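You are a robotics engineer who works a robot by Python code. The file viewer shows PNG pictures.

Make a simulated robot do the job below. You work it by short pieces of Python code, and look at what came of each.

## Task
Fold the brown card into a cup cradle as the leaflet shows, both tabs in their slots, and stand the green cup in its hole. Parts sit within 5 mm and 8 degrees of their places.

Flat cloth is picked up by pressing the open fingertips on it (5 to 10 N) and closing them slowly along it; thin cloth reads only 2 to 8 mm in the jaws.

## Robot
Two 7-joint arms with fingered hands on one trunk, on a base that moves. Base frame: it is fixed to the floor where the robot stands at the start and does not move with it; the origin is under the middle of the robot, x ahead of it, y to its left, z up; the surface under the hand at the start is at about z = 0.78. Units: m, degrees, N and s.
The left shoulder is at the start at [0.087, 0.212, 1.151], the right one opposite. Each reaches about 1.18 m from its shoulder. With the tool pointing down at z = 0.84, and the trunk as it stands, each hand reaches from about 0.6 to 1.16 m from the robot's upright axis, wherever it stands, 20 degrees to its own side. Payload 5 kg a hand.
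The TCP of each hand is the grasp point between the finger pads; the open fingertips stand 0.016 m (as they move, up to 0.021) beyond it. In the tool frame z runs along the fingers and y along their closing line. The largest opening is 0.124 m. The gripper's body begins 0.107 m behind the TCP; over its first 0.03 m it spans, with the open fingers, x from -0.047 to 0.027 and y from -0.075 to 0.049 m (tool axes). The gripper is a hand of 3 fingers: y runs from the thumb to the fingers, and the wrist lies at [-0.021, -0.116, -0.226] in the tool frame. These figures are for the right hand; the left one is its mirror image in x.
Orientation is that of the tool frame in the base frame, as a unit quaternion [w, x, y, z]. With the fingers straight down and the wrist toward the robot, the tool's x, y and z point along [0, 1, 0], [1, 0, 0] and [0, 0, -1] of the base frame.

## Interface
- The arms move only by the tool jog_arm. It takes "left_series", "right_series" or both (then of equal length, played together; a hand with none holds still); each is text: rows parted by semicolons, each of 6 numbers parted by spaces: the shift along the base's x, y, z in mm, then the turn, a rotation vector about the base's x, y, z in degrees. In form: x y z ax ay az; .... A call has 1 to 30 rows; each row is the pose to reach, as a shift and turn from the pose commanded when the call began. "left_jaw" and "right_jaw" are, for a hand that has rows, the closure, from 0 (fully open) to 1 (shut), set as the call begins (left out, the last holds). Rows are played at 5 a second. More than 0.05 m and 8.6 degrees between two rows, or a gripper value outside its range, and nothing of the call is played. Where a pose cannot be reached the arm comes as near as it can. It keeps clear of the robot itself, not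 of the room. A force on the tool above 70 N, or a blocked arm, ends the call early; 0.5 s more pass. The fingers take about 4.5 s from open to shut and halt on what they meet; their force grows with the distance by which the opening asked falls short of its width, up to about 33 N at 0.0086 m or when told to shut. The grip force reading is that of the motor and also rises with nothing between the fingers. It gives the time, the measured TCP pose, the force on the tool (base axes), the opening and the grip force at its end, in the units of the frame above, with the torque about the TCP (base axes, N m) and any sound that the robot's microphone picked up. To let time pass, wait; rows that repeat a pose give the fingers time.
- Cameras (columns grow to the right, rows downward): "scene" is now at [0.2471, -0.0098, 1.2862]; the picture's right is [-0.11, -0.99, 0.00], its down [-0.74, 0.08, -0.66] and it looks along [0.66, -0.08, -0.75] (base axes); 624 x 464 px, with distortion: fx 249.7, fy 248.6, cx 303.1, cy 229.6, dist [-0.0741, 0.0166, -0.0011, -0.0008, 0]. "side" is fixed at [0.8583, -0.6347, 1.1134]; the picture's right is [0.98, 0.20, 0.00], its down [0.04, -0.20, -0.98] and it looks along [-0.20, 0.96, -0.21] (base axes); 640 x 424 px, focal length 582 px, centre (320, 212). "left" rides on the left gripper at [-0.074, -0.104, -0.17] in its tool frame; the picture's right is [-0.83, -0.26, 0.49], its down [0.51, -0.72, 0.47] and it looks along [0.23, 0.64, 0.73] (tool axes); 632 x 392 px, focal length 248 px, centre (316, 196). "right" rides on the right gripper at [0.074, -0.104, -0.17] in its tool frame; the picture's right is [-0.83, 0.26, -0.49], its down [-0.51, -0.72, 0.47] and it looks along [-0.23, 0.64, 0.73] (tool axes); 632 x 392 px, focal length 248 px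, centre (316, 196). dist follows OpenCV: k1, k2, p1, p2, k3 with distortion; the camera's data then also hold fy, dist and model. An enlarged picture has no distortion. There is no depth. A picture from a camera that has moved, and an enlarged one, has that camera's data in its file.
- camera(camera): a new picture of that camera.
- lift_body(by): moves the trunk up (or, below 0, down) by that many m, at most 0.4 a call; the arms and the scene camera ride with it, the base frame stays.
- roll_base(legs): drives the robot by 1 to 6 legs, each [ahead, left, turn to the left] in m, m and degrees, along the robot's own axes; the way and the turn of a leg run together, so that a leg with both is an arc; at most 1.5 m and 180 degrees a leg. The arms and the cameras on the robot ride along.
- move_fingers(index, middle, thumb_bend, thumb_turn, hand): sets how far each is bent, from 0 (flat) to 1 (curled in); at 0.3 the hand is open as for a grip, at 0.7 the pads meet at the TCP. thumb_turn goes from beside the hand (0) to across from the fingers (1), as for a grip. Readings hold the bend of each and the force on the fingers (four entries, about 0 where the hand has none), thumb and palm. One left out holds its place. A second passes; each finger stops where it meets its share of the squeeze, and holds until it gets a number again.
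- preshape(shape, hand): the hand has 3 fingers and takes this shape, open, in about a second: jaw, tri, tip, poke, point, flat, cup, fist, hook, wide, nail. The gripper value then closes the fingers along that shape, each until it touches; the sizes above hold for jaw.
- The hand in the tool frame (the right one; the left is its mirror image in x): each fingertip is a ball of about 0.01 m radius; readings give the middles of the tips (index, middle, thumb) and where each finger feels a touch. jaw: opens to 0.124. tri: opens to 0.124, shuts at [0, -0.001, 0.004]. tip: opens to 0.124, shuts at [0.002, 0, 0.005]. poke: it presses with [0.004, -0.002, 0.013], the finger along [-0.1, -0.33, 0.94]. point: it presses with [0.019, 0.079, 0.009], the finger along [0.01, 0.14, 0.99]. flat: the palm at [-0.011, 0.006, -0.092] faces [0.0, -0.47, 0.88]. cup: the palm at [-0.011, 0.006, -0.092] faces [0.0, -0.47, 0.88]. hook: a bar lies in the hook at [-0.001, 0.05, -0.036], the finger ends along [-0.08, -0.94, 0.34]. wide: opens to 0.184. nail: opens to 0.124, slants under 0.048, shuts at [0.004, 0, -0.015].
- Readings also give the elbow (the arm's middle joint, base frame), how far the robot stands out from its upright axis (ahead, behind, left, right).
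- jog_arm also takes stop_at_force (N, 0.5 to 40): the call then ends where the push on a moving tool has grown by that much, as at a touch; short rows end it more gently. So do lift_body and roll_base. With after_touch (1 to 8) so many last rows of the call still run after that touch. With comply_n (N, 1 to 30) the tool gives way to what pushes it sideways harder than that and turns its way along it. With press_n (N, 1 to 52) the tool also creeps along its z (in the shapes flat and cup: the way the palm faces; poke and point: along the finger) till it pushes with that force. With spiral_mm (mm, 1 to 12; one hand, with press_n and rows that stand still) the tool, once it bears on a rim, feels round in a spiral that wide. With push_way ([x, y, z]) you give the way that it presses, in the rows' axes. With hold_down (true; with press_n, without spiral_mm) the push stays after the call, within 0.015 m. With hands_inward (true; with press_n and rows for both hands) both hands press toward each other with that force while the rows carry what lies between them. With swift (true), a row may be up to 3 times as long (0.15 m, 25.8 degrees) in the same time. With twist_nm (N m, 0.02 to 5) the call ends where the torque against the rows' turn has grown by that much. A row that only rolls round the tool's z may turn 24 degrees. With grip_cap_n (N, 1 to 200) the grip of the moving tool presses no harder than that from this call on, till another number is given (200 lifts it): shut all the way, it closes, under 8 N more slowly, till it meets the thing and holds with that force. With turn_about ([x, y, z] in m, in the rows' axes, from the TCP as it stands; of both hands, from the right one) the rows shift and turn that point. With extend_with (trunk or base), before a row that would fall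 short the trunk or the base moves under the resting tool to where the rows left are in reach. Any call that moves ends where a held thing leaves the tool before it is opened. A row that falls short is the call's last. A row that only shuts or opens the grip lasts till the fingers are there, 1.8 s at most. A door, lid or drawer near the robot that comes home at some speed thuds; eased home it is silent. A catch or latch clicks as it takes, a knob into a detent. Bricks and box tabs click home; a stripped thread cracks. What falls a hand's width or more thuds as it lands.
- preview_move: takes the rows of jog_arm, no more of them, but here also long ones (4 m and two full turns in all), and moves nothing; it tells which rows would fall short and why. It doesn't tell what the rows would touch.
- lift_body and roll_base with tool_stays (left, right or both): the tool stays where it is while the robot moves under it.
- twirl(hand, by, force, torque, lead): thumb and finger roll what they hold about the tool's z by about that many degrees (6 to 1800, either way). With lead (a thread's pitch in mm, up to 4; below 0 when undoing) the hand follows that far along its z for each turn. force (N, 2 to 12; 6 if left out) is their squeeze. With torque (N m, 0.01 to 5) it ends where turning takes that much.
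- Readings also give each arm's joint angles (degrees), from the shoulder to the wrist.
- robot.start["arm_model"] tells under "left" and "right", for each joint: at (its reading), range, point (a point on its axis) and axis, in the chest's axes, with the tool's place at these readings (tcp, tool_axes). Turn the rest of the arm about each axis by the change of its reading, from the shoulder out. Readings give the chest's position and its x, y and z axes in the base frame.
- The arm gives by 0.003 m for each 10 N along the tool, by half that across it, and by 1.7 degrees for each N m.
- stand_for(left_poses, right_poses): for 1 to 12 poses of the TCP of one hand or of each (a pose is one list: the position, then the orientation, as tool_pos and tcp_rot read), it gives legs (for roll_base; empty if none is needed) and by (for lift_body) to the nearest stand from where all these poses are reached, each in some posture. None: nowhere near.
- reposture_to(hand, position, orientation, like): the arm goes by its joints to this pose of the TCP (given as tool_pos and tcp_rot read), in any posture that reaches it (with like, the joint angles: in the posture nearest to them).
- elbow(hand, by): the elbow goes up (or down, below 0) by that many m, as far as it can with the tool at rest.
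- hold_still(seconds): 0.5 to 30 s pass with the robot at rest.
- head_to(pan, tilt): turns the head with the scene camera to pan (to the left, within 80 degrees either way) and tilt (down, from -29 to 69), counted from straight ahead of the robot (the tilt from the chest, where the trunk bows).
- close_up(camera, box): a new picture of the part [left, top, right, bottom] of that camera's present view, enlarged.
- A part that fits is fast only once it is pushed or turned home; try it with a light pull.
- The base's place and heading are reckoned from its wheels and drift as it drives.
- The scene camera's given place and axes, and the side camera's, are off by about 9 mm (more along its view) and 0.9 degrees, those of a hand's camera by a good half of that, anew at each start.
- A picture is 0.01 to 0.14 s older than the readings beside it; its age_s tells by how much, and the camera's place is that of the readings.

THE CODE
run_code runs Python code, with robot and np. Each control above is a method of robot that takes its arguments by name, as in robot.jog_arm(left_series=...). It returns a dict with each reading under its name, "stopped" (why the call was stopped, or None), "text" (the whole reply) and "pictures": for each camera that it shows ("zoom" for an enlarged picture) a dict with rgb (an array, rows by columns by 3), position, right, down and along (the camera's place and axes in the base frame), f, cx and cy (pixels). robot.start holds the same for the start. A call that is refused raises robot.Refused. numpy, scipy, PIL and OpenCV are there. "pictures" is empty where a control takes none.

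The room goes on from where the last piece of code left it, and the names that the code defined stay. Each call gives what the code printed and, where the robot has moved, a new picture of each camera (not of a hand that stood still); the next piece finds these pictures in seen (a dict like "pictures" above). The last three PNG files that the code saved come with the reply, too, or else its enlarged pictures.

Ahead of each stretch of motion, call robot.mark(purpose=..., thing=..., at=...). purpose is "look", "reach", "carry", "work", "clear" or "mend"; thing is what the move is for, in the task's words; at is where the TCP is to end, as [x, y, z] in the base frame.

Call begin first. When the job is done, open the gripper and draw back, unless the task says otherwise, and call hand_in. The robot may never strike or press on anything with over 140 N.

Request:
begin()

```text
The code runs in /workdir/runs/start0.
clock: 0.0
left_tool_pos: [0.6099, 0.3295, 1.0272]
left_tcp_rot: [-0.001, 0.707, 0.707, 0.001]
left_force: [0.3, -0.5, 0.4]
left_ft_torque: [0.01, -0.01, -0.01]
left_opening: 0.1234
left_grip_force: 0.0
left_shape: jaw
left_bend: [0.3, 0.3, 0.3, 0.97]
left_finger forces: [0.0, 0.1, 0.0, 0.1, 0.0, 0.0]
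left_fingertips: [[-0.0087, 0.07, 0.0035], [0.0159, 0.0705, 0.005], [0.0003, -0.0721, 0.0022]]
left_joint angles: [70.1, 52.7, -7.1, 131.8, 57.0, -109.5, 38.5]
left_elbow: [0.2935, 0.5892, 0.9397]
right_tool_pos: [0.8216, -0.1872, 1.0525]
right_tcp_rot: [0.0, 0.708, 0.707, 0.001]
right_force: [-0.6, -0.9, 0.5]
right_ft_torque: [-0.02, 0.03, 0.02]
right_opening: 0.1239
right_grip_force: 0.0
right_shape: jaw
right_bend: [0.3, 0.3, 0.3, 0.97]
right_finger forces: [0.0, 0.1, 0.0, 0.1, 0.1, 0.1]
right_fingertips: [[0.0097, 0.0708, 0.0044], [-0.0157, 0.0716, 0.0049], [-0.0001, -0.0723, 0.002]]
right_joint angles: [108.3, 42.5, -54.2, 102.7, -125.4, 93.6, -132.8]
right_elbow: [0.4541, -0.5132, 1.0773]
trunk travel left (down, up): [-0.344, 0.22]
robot x, y, heading: [-0.0022, 0.0027, 0.0]
stands out: [0.917, 0.286, 0.687, 0.609]
chest position: [0.0708, -0.0002, 1.1632]
chest axes: [[0.8398, 0.0, -0.5429], [0.0, 1.0, 0.0], [0.5429, 0.0, 0.8398]]
head pan, tilt: [-6.5, 48.4]
at 0 s; pictures: scene, right, left, side
```

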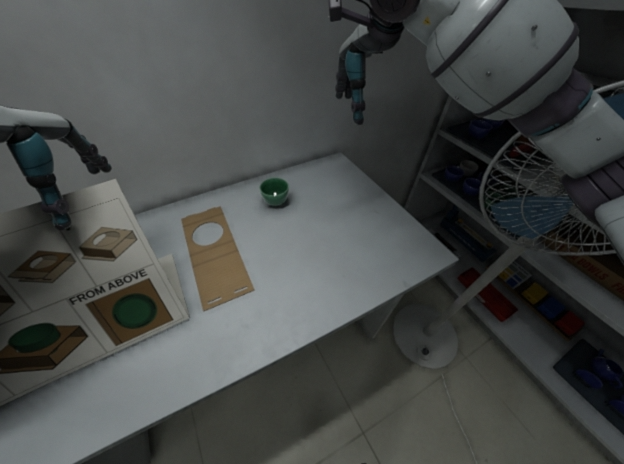

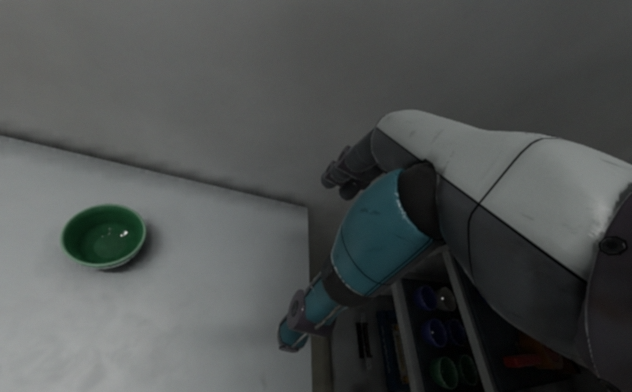

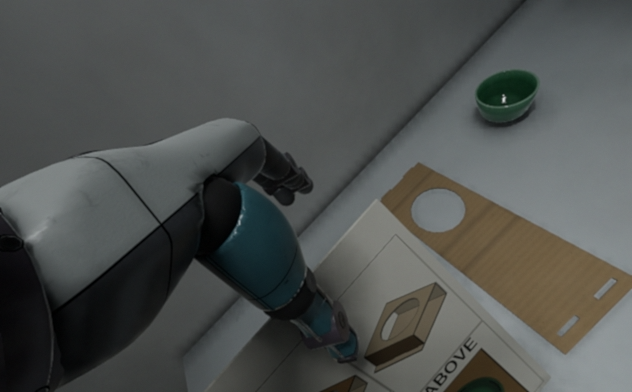

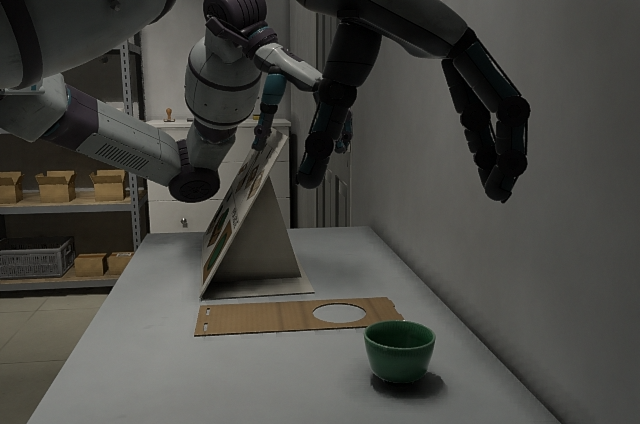

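```python
from PIL import Image
import cv2
print({k:(v if k not in('pictures',) else None) for k,v in robot.start.items() if k!='text'})
for k,v in robot.start['pictures'].items():
    print(k,{a:b for a,b in v.items() if a!='rgb'})
def zoom(cam,box,name):
    r=robot.close_up(camera=cam,box=box)
    p=r['pictures']['zoom']
    Image.fromarray(p['rgb']).save(name)
    print(name,p['rgb'].shape)
    return p
z1=zoom('scene',[150,190,290,320],'a.png')
z2=zoom('scene',[0,170,200,410],'b.png')
z3=zoom('side',[180,270,440,400],'c.png')
```

```text
{'stopped': None, 'clock': 0.0, 'left_tool_pos': [0.6099, 0.3295, 1.0272], 'left_tcp_rot': [-0.001, 0.707, 0.707, 0.001], 'left_force': [0.3, -0.5, 0.4], 'left_ft_torque': [0.01, -0.01, -0.01], 'left_opening': 0.1234, 'left_grip_force': 0.0, 'left_shape': 'jaw', 'left_bend': [0.3, 0.3, 0.3, 0.97], 'left_finger forces': [0.0, 0.1, 0.0, 0.1, 0.0, 0.0], 'left_fingertips': [[-0.0087, 0.07, 0.0035], [0.0159, 0.0705, 0.005], [0.0003, -0.0721, 0.0022]], 'left_joint angles': [70.1, 52.7, -7.1, 131.8, 57.0, -109.5, 38.5], 'left_elbow': [0.2935, 0.5892, 0.9397], 'right_tool_pos': [0.8216, -0.1872, 1.0525], 'right_tcp_rot': [0.0, 0.708, 0.707, 0.001], 'right_force': [-0.6, -0.9, 0.5], 'right_ft_torque': [-0.02, 0.03, 0.02], 'right_opening': 0.1239, 'right_grip_force': 0.0, 'right_shape': 'jaw', 'right_bend': [0.3, 0.3, 0.3, 0.97], 'right_finger forces': [0.0, 0.1, 0.0, 0.1, 0.1, 0.1], 'right_fingertips': [[0.0097, 0.0708, 0.0044], [-0.0157, 0.0716, 0.0049], [-0.0001, -0.0723, 0.002]], 'right_joint angles': [108.3, 42.5, -54.2, 102.7, -125.4, 93.6, -132.8], 'right_elbow': [0.4541, -0.5132, 1.0773], 'trunk travel left (down, up)': [-0.344, 0.22], 'robot x, y, heading': [-0.0022, 0.0027, 0.0], 'stands out': [0.917, 0.286, 0.687, 0.609], 'chest position':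 [0.0708, -0.0002, 1.1632], 'chest axes': [[0.8398, 0.0, -0.5429], [0.0, 1.0, 0.0], [0.5429, 0.0, 0.8398]], 'head pan, tilt': [-6.5, 48.4], 'pictures': None, 'arm_model': {'left': {'at': [70.14, 52.72, -7.11, 131.81, 56.96, -109.52, 38.5], 'range': [[-66.0, 170.0], [-23.0, 147.0], [-147.0, 147.0], [2.0, 144.0], [-164.0, 164.0], [-115.0, 115.0], [-172.0, 172.0]], 'point': [[0.02, 0.1279, 0.0], [0.02, 0.2117, 0.0], [0.1018, 0.3259, -0.0295], [0.308, 0.5897, -0.0662], [0.3251, 0.5263, 0.064], [0.3073, 0.3502, 0.3066], [0.3589, 0.3502, 0.2877]], 'axis': [[0.0, -1.0, 0.0], [0.3398, 0.0, 0.9405], [-0.5697, -0.7956, 0.2058], [0.7005, -0.6011, -0.3847], [0.0595, 0.5864, -0.8079], [-0.2142, -0.7829, -0.584], [-0.9388, -0.0001, 0.3445]], 'slides': [False, False, False, False, False, False, False], 'tcp': [0.5269, 0.3289, 0.18], 'tool_axes': [[-0.0002, 1.0, -0.0004], [0.8401, 0.0004, 0.5425], [0.5425, -0.0002, -0.8401]]}, 'right': {'at': [108.33, 42.46, -54.19, 102.72, -125.42, 93.63, -132.8], 'range': [[-66.0, 170.0], [-23.0, 147.0], [-147.0, 147.0], [2.0, 144.0], [-164.0, 164.0], [-115.0, 115.0], [-172.0, 172.0]], 'point': [[0.02, -0.128, 0.0], [0.02, -0.2117, 0.0], [0.1205, -0.3086, 0.0333], [0.3671, -0.5132, 0.1371], [0.4188, -0.4287, 0.244], [0.4708, -0.2088, 0.4418], [0.5225, -0.2088, 0.4229]], 'axis': [[0.0, -1.0, 0.0], [0.3145, 0.0, -0.9493], [0.7003, -0.6751, 0.232], [-0.63, -0.4316, 0.6457], [0.1733, 0.7323, 0.6586], [-0.2518, 0.6794, -0.6892], [0.9392, -0.0001, -0.3432]], 'slides': [False, False, False, False, False, False, False], 'tcp': [0.6906, -0.1874, 0.3155], 'tool_axes': [[0.0001, 1.0, 0.0], [0.8394, 0.0, 0.5436], [0.5436, 0.0, -0.8394]]}}}
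scene {'position': array([ 0.2471, -0.0098,  1.2862]), 'right': array([-0.1136, -0.9935,  0.    ]), 'down': array([-0.7433,  0.0849, -0.6636]), 'along': array([ 0.6593, -0.0754, -0.7481]), 'f': 249.7, 'cx': 303.1, 'cy': 229.6, 'fy': 248.6, 'dist': array([-0.0741,  0.0166, -0.0011, -0.0008,  0.    ]), 'model': 'radial', 'age_s': 0.115}
right {'position': array([ 0.7176, -0.1139,  1.222 ]), 'right': array([ 0.262 , -0.8303,  0.4919]), 'down': array([-0.7213, -0.5071, -0.4718]), 'along': array([ 0.6412, -0.2312, -0.7318]), 'f': 248.2, 'cx': 316.0, 'cy': 196.0, 'age_s': 0.141}
left {'position': array([0.5073, 0.2555, 1.1972]), 'right': array([-0.2624, -0.8295, -0.4929]), 'down': array([-0.7222,  0.5076, -0.4699]), 'along': array([ 0.64  ,  0.2326, -0.7323]), 'f': 248.2, 'cx': 316.0, 'cy': 196.0, 'age_s': 0.121}
side {'position': array([ 0.8583, -0.6347,  1.1134]), 'right': array([0.9791, 0.2033, 0.    ]), 'down': array([ 0.0419, -0.202 , -0.9785]), 'along': array([-0.1989,  0.9581, -0.2063]), 'f': 582.5, 'cx': 320.0, 'cy': 212.0, 'age_s': 0.124}
a.png (458, 624, 3)
b.png (458, 624, 3)
c.png (424, 640, 3)
at 0 s; pictures: a.png, b.png, c.png
```

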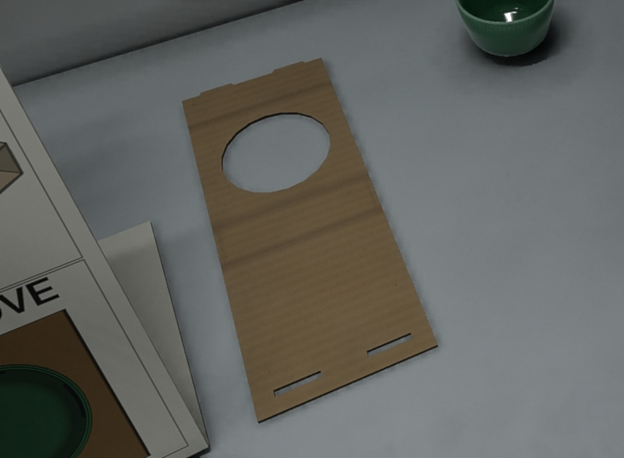

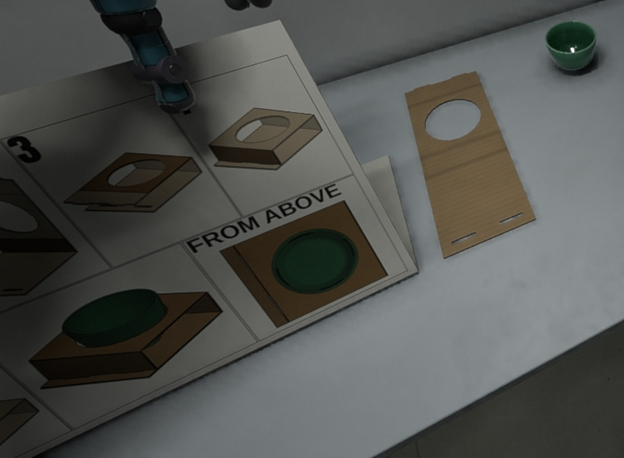

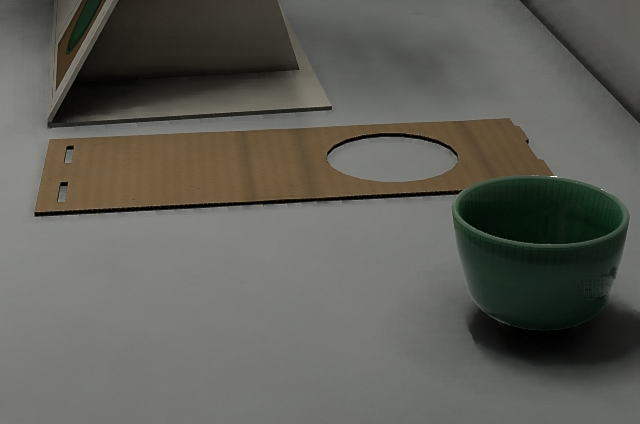

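```python
robot.mark(purpose='look',thing='leaflet',at=robot.start['left_tool_pos'])
r=robot.head_to(pan=25,tilt=48)
print(r['text'])
S=robot.camera(camera='scene')['pictures']['scene']
print({a:b for a,b in S.items() if a!='rgb'})
```

```text
clock: 1.4
left_tool_pos: [0.6099, 0.3295, 1.0272]
left_tcp_rot: [-0.001, 0.707, 0.707, 0.001]
left_force: [0.4, 0.0, -0.5]
left_ft_torque: [-0.02, 0.02, 0.0]
left_opening: 0.1234
left_grip_force: 0.0
left_shape: jaw
left_bend: [0.3, 0.3, 0.3, 0.97]
left_finger forces: [0.0, 0.0, 0.0, 0.0, 0.1, 0.0]
left_fingertips: [[-0.0087, 0.07, 0.0035], [0.0159, 0.0705, 0.005], [0.0003, -0.0721, 0.0022]]
left_joint angles: [70.1, 52.7, -7.1, 131.8, 57.0, -109.5, 38.5]
left_elbow: [0.2935, 0.5892, 0.9397]
right_tool_pos: [0.8216, -0.1872, 1.0525]
right_tcp_rot: [0.0, 0.708, 0.707, 0.001]
right_force: [0.4, 0.5, -0.5]
right_ft_torque: [0.01, -0.01, -0.03]
right_opening: 0.1239
right_grip_force: 0.1
right_shape: jaw
right_bend: [0.3, 0.3, 0.3, 0.97]
right_finger forces: [0.1, 0.0, 0.0, 0.0, 0.0, 0.0]
right_fingertips: [[0.0097, 0.0708, 0.0044], [-0.0157, 0.0716, 0.0049], [-0.0001, -0.0723, 0.002]]
right_joint angles: [108.3, 42.5, -54.2, 102.7, -125.4, 93.6, -132.8]
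right_elbow: [0.4541, -0.5132, 1.0773]
trunk travel left (down, up): [-0.344, 0.22]
robot x, y, heading: [-0.0022, 0.0027, 0.0]
stands out: [0.917, 0.286, 0.687, 0.609]
chest position: [0.0708, -0.0002, 1.1632]
chest axes: [[0.8398, 0.0, -0.5429], [0.0, 1.0, 0.0], [0.5429, 0.0, 0.8398]]
head pan, tilt: [24.9, 48.0]
{'position': array([0.2399, 0.0369, 1.2869]), 'right': array([ 0.4218, -0.9067,  0.    ]), 'down': array([-0.6738, -0.3134, -0.6692]), 'along': array([ 0.6068,  0.2822, -0.7431]), 'f': 249.7, 'cx': 303.1, 'cy': 229.6, 'fy': 248.6, 'dist': array([-0.0741,  0.0166, -0.0011, -0.0008,  0.    ]), 'model': 'radial', 'age_s': 0.124}
at 1 s; pictures: scene, side
```

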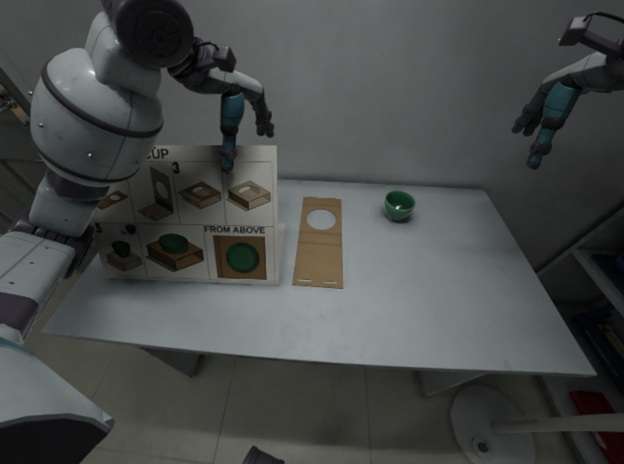

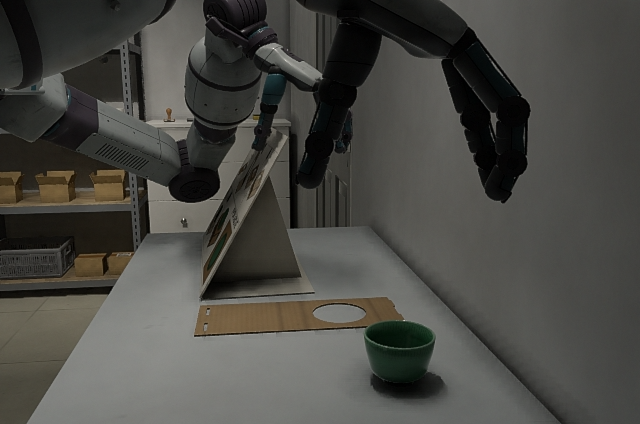

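```python
def zoom(cam,box,name,gain=1.5,sc=1.5):
    r=robot.close_up(camera=cam,box=box)
    p=r['pictures']['zoom']
    im=np.clip(p['rgb'].astype(float)*gain,0,255).astype(np.uint8)
    im=cv2.resize(im,None,fx=sc,fy=sc,interpolation=cv2.INTER_CUBIC)
    Image.fromarray(im).save(name)
    return p
z1=zoom('scene',[85,140,285,290],'a.png',2.0,2)
z2=zoom('scene',[90,155,190,230],'b.png',2.5)
z3=zoom('scene',[175,155,280,230],'c.png',2)
```

```text
at 1 s; pictures: a.png, b.png, c.png
```

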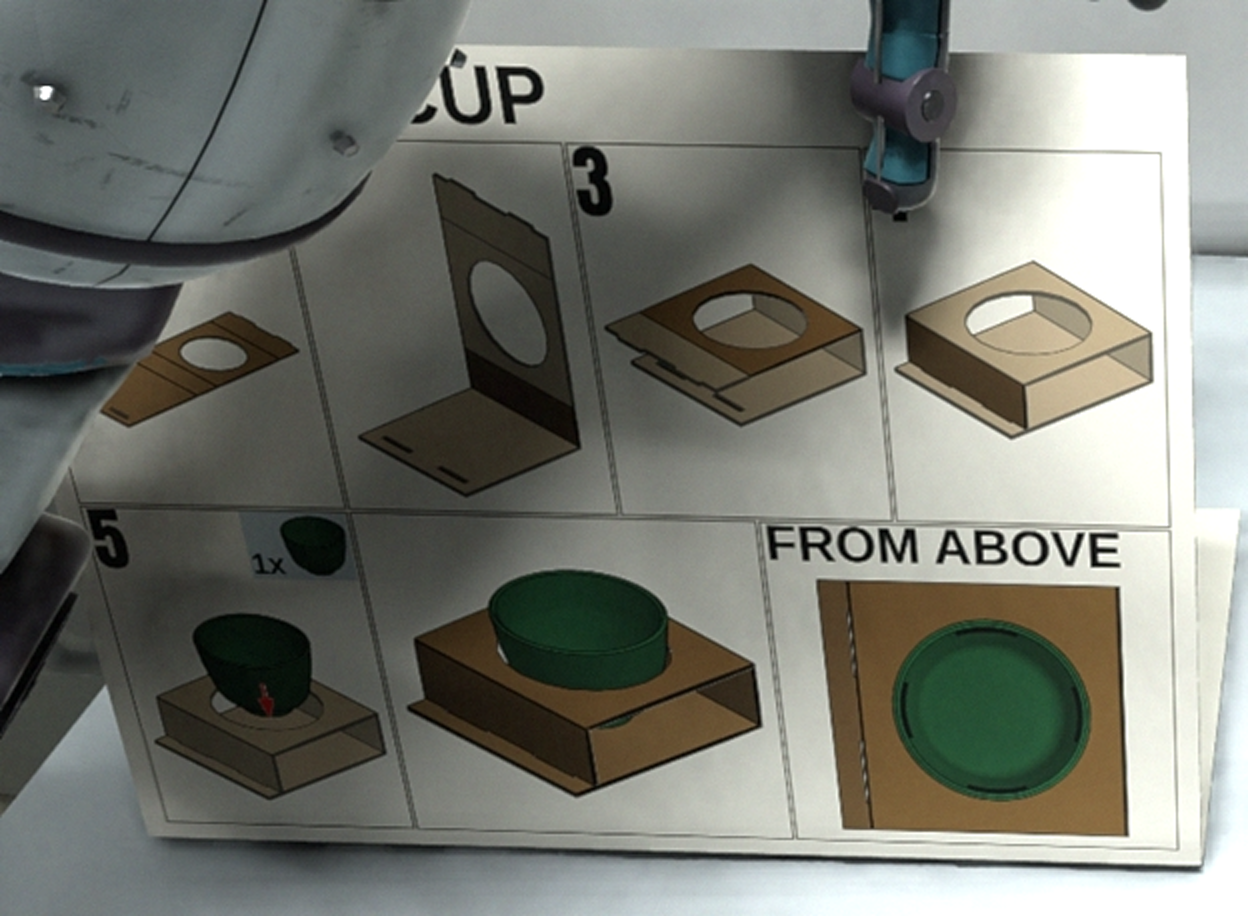

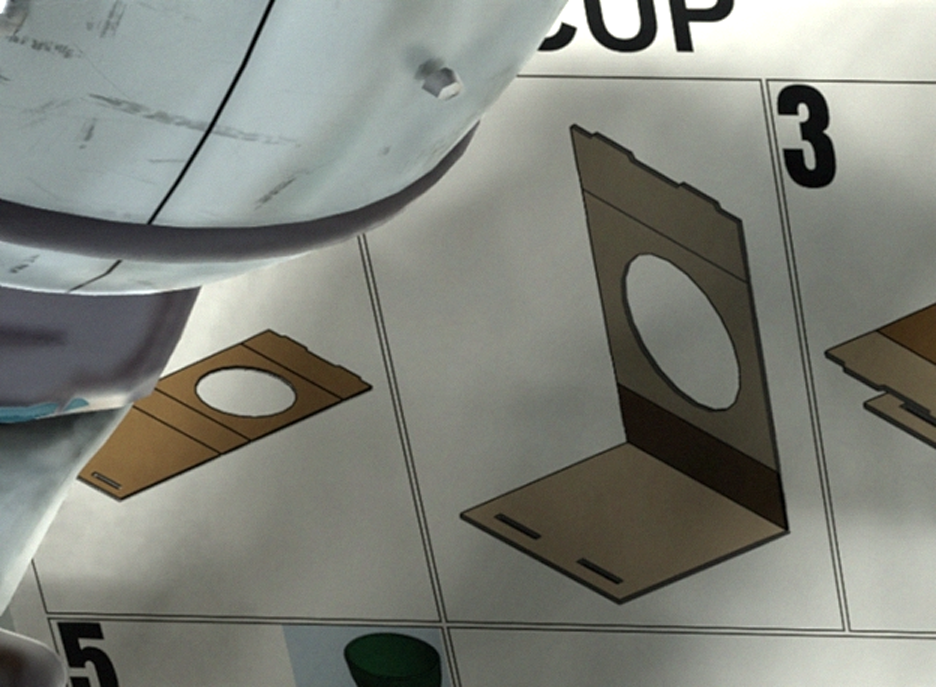

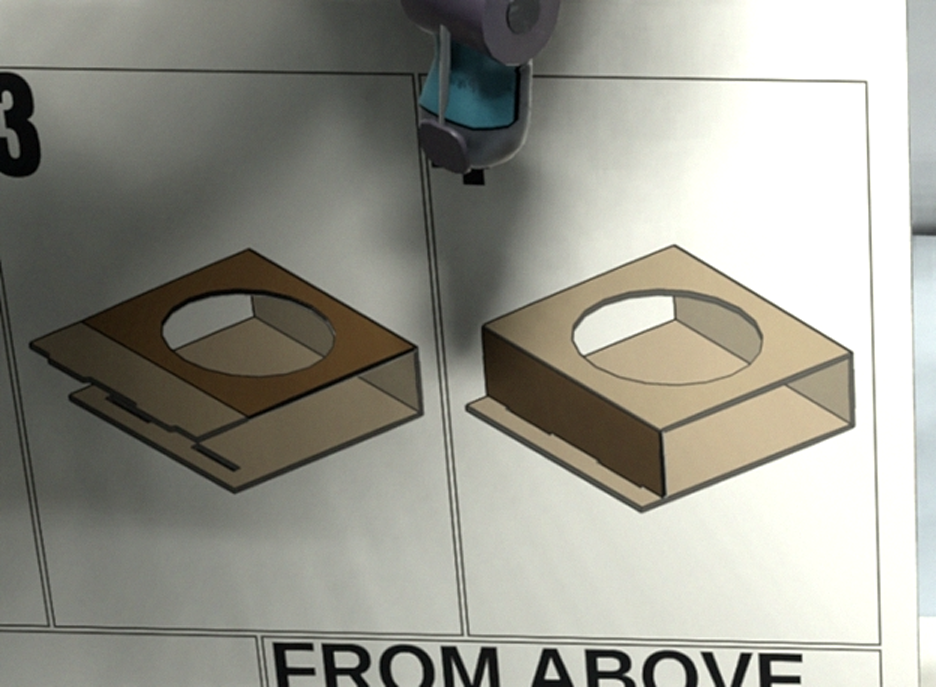

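```python
zs=zoom('scene',[255,190,385,295],'a.png',1.6,2)
zd=zoom('side',[185,260,425,370],'b.png',1.6,2)
zl=zoom('left',[375,150,632,365],'c.png',1.6,2)
for z in (zs,zd,zl): print({a:b for a,b in z.items() if a!='rgb'},z['rgb'].shape)
```

```text
{'position': array([0.2399, 0.0369, 1.2869]), 'right': array([ 0.4218, -0.9067,  0.    ]), 'down': array([-0.6738, -0.3134, -0.6692]), 'along': array([ 0.6068,  0.2822, -0.7431]), 'f': 1071.9, 'cx': 237.5, 'cy': 172.1, 'age_s': 0.124} (458, 624, 3)
{'position': array([ 0.8583, -0.6347,  1.1134]), 'right': array([0.9791, 0.2033, 0.    ]), 'down': array([ 0.0419, -0.202 , -0.9785]), 'along': array([-0.1989,  0.9581, -0.2063]), 'f': 1553.2, 'cx': 360.0, 'cy': -62.7, 'age_s': 0.133} (424, 640, 3)
{'position': array([0.5073, 0.2555, 1.1972]), 'right': array([-0.2624, -0.8296, -0.4929]), 'down': array([-0.7222,  0.5076, -0.4699]), 'along': array([ 0.64  ,  0.2326, -0.7323]), 'f': 452.6, 'cx': 55.9, 'cy': 83.9, 'age_s': 0.13} (392, 632, 3)
at 1 s; pictures: a.png, b.png, c.png
```

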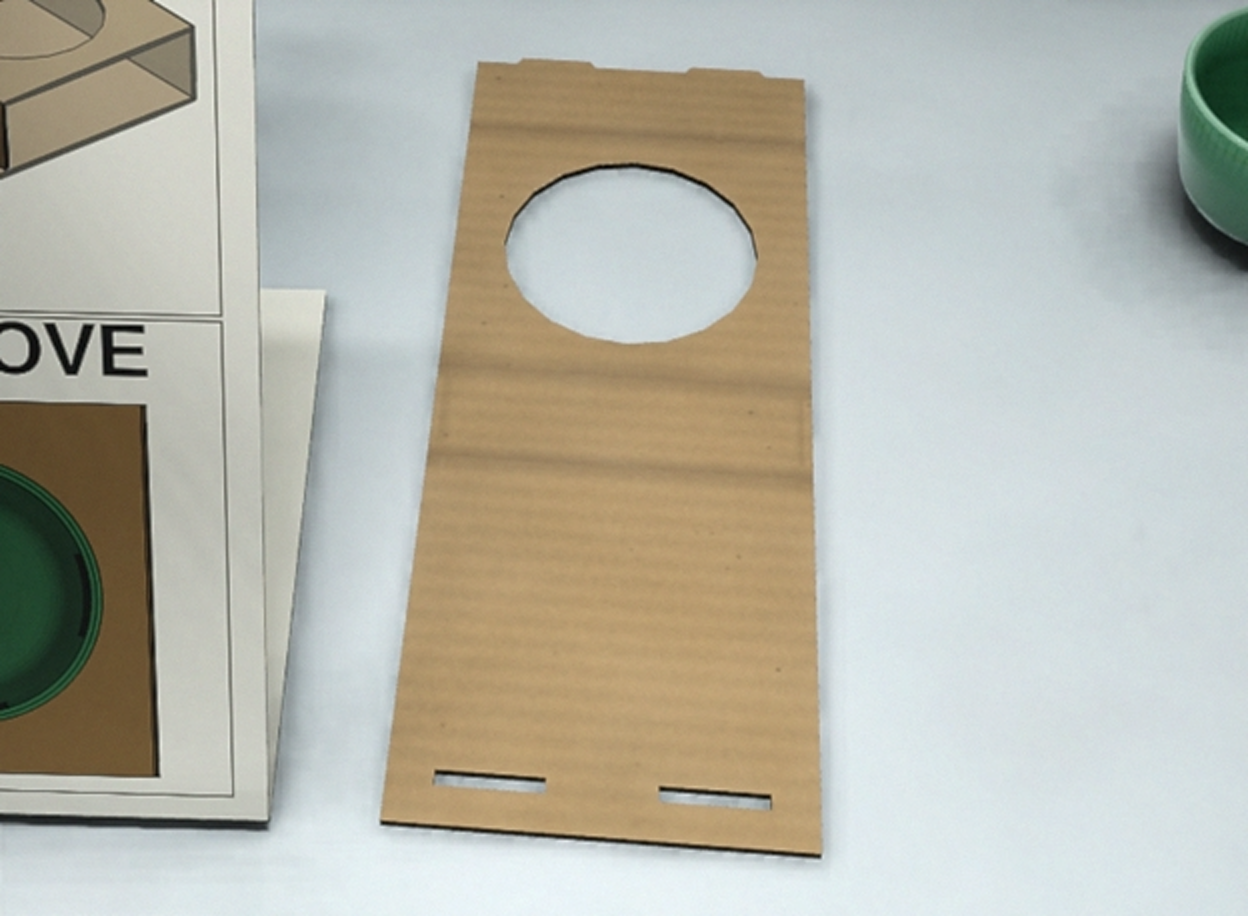

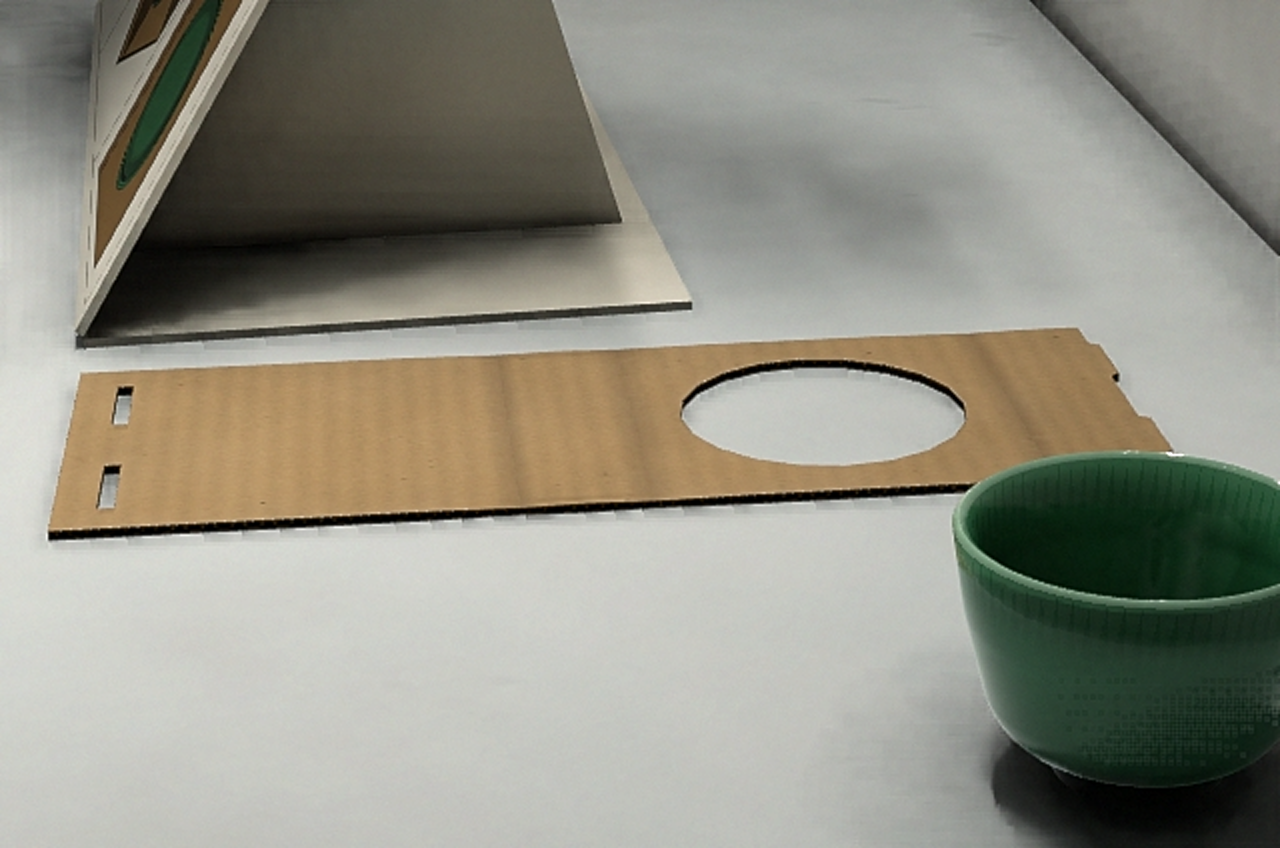

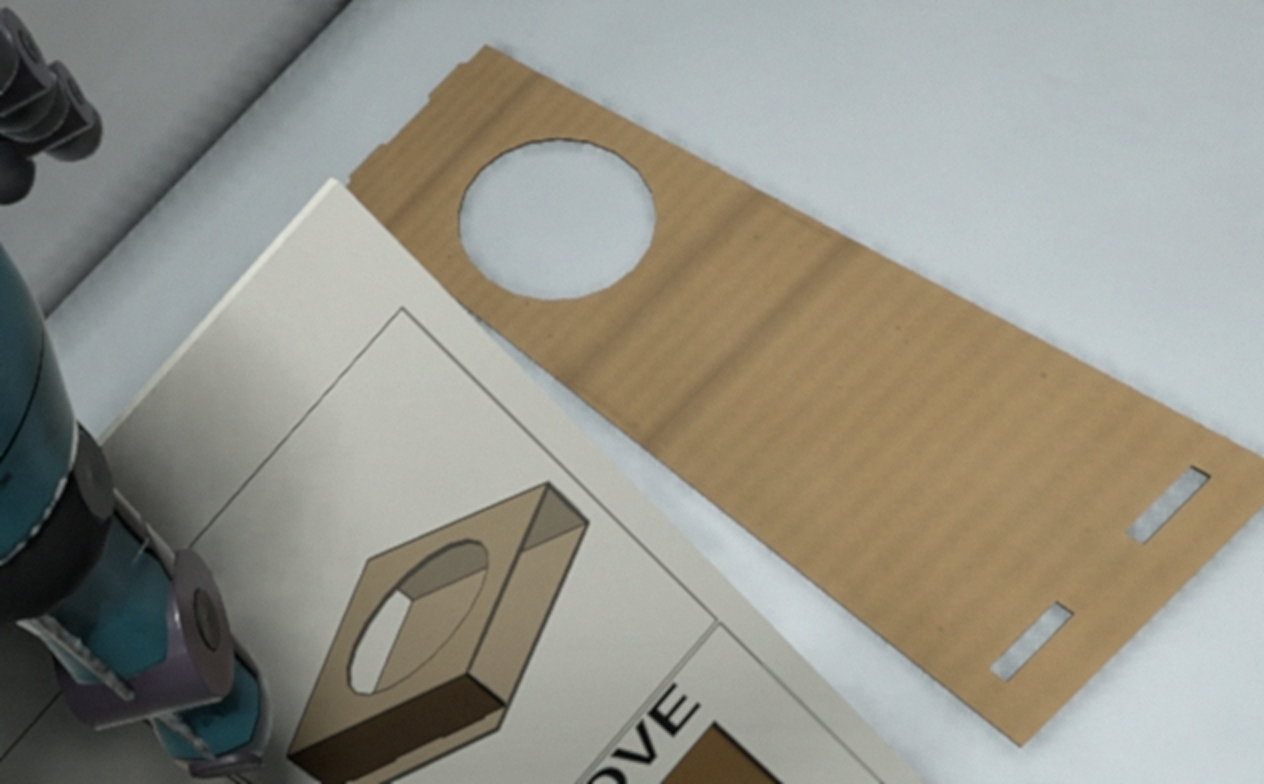

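```python
np.set_printoptions(precision=4,suppress=True,linewidth=150)
def ray(p,u,v,sc=1):
    u=(u+0.5)/sc-0.5; v=(v+0.5)/sc-0.5
    if 'dist' in p:
        K=np.array([[p['f'],0,p['cx']],[0,p['fy'],p['cy']],[0,0,1]])
        x,y=cv2.undistortPoints(np.array([[[u,v]]],float),K,np.array(p['dist']))[0,0]
    else:
        x=(u-p['cx'])/p['f']; y=(v-p['cy'])/p['f']
    d=np.array(p['along'])+x*np.array(p['right'])+y*np.array(p['down'])
    return np.array(p['position'],float),d/np.linalg.norm(d)
def onz(p,u,v,z,sc=1):
    o,d=ray(p,u,v,sc); return o+d*(z-o[2])/d[2]
def tri(rs):
    A=np.zeros((3,3));b=np.zeros(3)
    for o,d in rs:
        M=np.eye(3)-np.outer(d,d);A+=M;b+=M@o
    x=np.linalg.solve(A,b)
    return x,[round(float(np.linalg.norm(np.cross(x-o,d)))*1000,1) for o,d in rs]
def proj(p,X,sc=1):
    d=np.array(X)-p['position']; x=d@p['right']/(d@p['along']); y=d@p['down']/(d@p['along'])
    if 'dist' in p:
        k1,k2,p1,p2,k3=p['dist'];r2=x*x+y*y;k=1+k1*r2+k2*r2*r2
        x,y=x*k+2*p1*x*y+p2*(r2+2*x*x),y*k+p1*(r2+2*y*y)+2*p2*x*y
    return (np.array([p['cx']+p['f']*x,p['cy']+p.get('fy',p['f'])*y])+0.5)*sc-0.5
pts={'nearL':[(381,820),(81,374),(1021,746)],'nearR':[(822,853),(49,532),None],'farL':[(478,62),(1077,327),None],'farR':[(804,80),None,(486,44)],
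'slotL_farL':[(435,770),(134,386),(990,668)],'slotR_farR':[(772,795),(115,508),(1193,466)],'slotL_farR':[(546,778),(129,424),(1057,602)],'slotR_farL':[(659,787),(122,465),(1126,532)]}
for k,v in pts.items():
    rs=[ray(p,*uv,2) for p,uv in zip((zs,zd,zl),v) if uv]
    print(k,tri(rs),[onz(p,*uv,0.783,2)[:2] for p,uv in zip((zs,zd,zl),v) if uv])
```

```text
nearL (array([0.4895, 0.1812, 0.778 ]), [0.8, 4.9, 5.5]) [array([0.4879, 0.1797]), array([0.5004, 0.1687]), array([0.4844, 0.1806])]
nearR (array([0.5317, 0.072 , 0.7777]), [0.9, 0.9]) [array([0.5278, 0.0712]), array([0.5371, 0.0621])]
farL (array([0.781 , 0.2875, 0.7766]), [1.0, 1.0]) [array([0.7756, 0.285 ]), array([0.7821, 0.2675])]
farR (array([0.7982, 0.1723, 0.797 ]), [1.1, 1.1]) [array([0.8156, 0.1757]), array([0.8072, 0.1701])]
slotL_farL (array([0.509 , 0.1743, 0.7784]), [0.9, 5.0, 5.7]) [array([0.5075, 0.1733]), array([0.5192, 0.1629]), array([0.5036, 0.1733])]
slotR_farR (array([0.5386, 0.0893, 0.779 ]), [1.9, 4.8, 6.2]) [array([0.5385, 0.0888]), array([0.5478, 0.0799]), array([0.5323, 0.0896])]
slotL_farR (array([0.5189, 0.1462, 0.7785]), [1.3, 5.1, 6.1]) [array([0.5178, 0.1453]), array([0.529 , 0.1353]), array([0.513 , 0.1457])]
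slotR_farL (array([0.5289, 0.1174, 0.7788]), [1.3, 4.9, 5.9]) [array([0.5281, 0.1169]), array([0.5385, 0.1073]), array([0.523, 0.117])]
at 1 s; pictures: none, as the robot has not moved
```

```python
Z=0.779
c={k:onz(zs,*v[0],Z,2) for k,v in pts.items()}
u=(c['farL']-c['nearL']+c['farR']-c['nearR']);u/=np.linalg.norm(u);v=np.array([-u[1],u[0],0]);w=np.array([0,0,1.])
O=(c['nearL']+c['nearR'])/2
print(O,np.degrees(np.arctan2(u[1],u[0])))
def C(X): return np.array([(X-O)@u,(X-O)@v,X[2]-O[2]])*1000
for k in c: print(k,C(c[k]))
for k,uv in dict(c1L=(428,457),c1R=(813,482),c2L=(440,366),c2R=(811,388),c3L=(471,127),c3R=(806,146),holeN=(632,344),holeF=(632,163),holeL=(505,245),holeR=(758,260),tabL1=(523,59),tabL2=(591,62),tabR1=(690,68),tabR2=(760,71),slotn=(434,785),slotn2=(771,810),leafFR=(268,821),leafBR=(326,291)).items(): print(k,C(onz(zs,*uv,Z,2)))
for k,uv in dict(tFL=(42,333),tFR=(596,376),tBR=(484,189),tBL=(280,179),leafFL=(106,278)).items(): print(k,C(onz(S,*uv,0.776)))
print('leaflet top right',C(tri([ray(S,277,146),ray(zl,333,178,2),ray(robot.start['pictures']['side'],287,137)])[0]))
zc=zoom('scene',[370,180,430,230],'a.png',1.6,1.5)
zc2=zoom('side',[340,305,460,400],'b.png',1.8,1.5)
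zc3=zoom('right',[40,185,170,290],'c.png',1.6,1.5)
```

```text
[0.51   0.1262 0.779 ] 20.035114000531287
nearL [-0.1285 58.2772  0.    ]
nearR [  0.1285 -58.2772   0.    ]
farL [308.6057  58.6729   0.    ]
farR [308.7958 -58.6729   0.    ]
slotL_farL [16.2006 45.4679  0.    ]
slotR_farR [ 16.3218 -45.304    0.    ]
slotL_farR [16.3126 15.3962  0.    ]
slotR_farL [ 16.1644 -15.0496   0.    ]
c1L [124.3086  58.2706   0.    ]
c1R [124.6107 -58.3284   0.    ]
c2L [161.406   58.2001   0.    ]
c2R [162.2089 -58.4313   0.    ]
c3L [273.688   58.1673   0.    ]
c3R [273.9152 -58.7887   0.    ]
holeN [175.9653  -1.9032   0.    ]
holeF [260.1111   1.1987   0.    ]
holeL [216.7159  41.8377   0.    ]
holeR [216.9338 -42.0253   0.    ]
tabL1 [311.6559  42.5697   0.    ]
tabL2 [312.1069  17.9411   0.    ]
tabR1 [311.862  -17.8067   0.    ]
tabR2 [312.3725 -42.962    0.    ]
slotn [11.5913 45.2837  0.    ]
slotn2 [ 11.7524 -45.0081   0.    ]
leafFR [-2.9957 88.1532  0.    ]
leafBR [190.7012  98.4001   0.    ]
tFL [-168.3225  571.4487   -3.    ]
tFR [-154.825  -540.5345   -3.    ]
tBR [ 410.6433 -545.9925   -3.    ]
tBL [397.9346 145.6747  -3.    ]
leafFL [-26.1343 511.6505  -3.    ]
leaflet top right [146.6472  94.0963 260.4271]
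at 1 s; pictures: a.png, b.png, c.png
```

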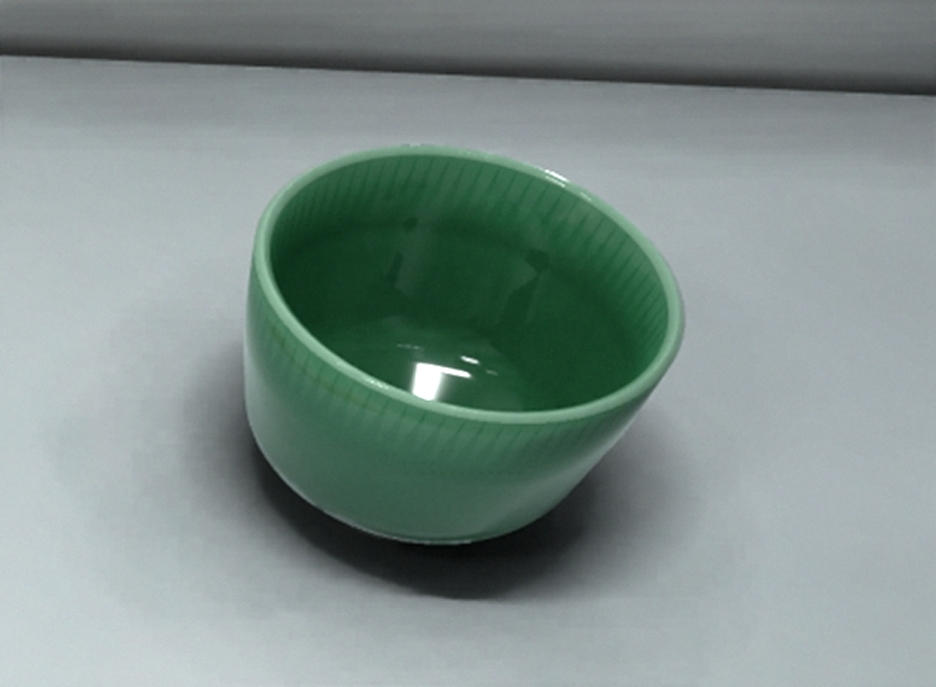

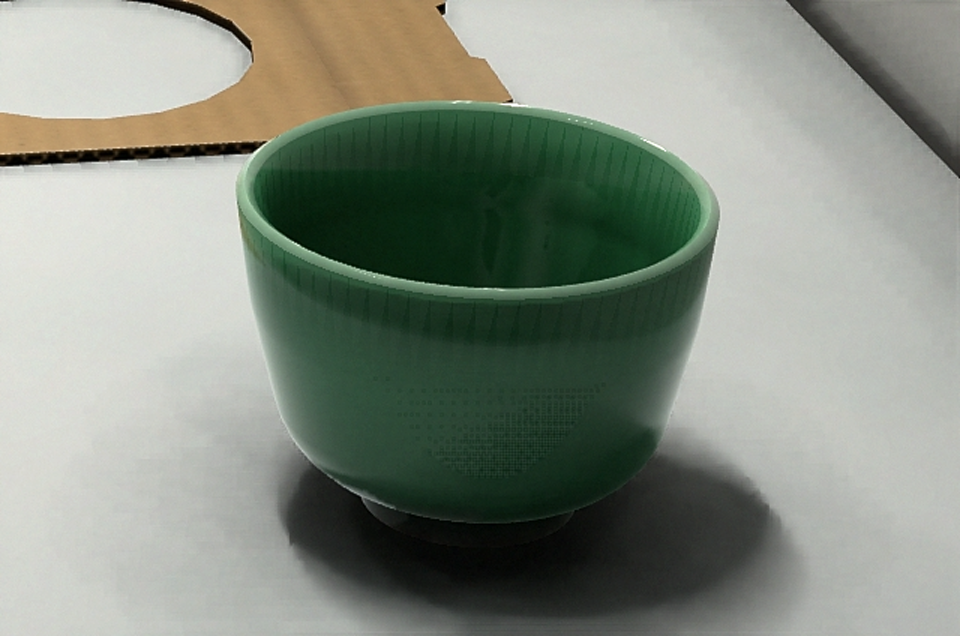

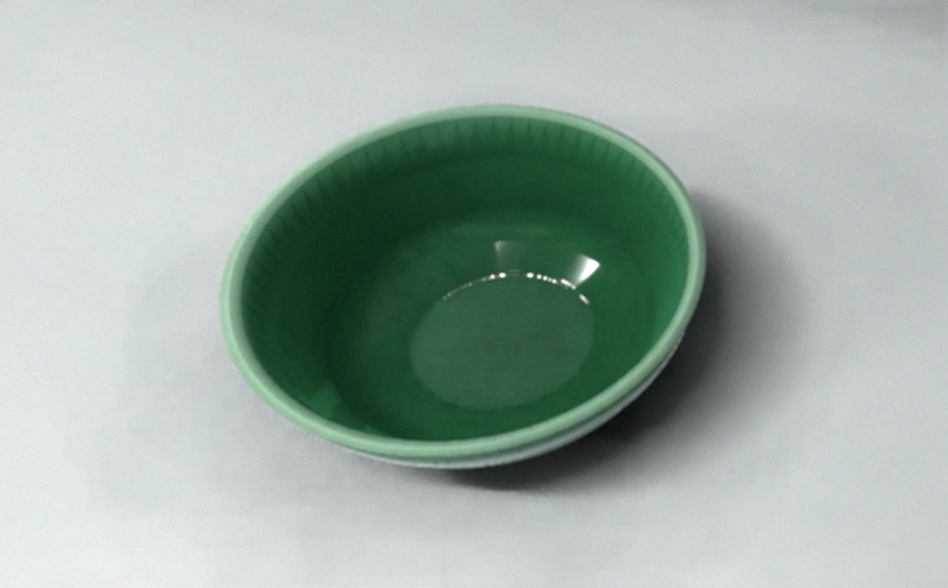

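```python
zh=zoom('side',[270,0,560,215],'a.png',3.0,2)
zh2=zoom('scene',[480,0,624,180],'b.png',2.2,1.5)
zh3=zoom('scene',[20,0,300,200],'c.png',2.0,1.7)
```

```text
at 1 s; pictures: a.png, b.png, c.png
```

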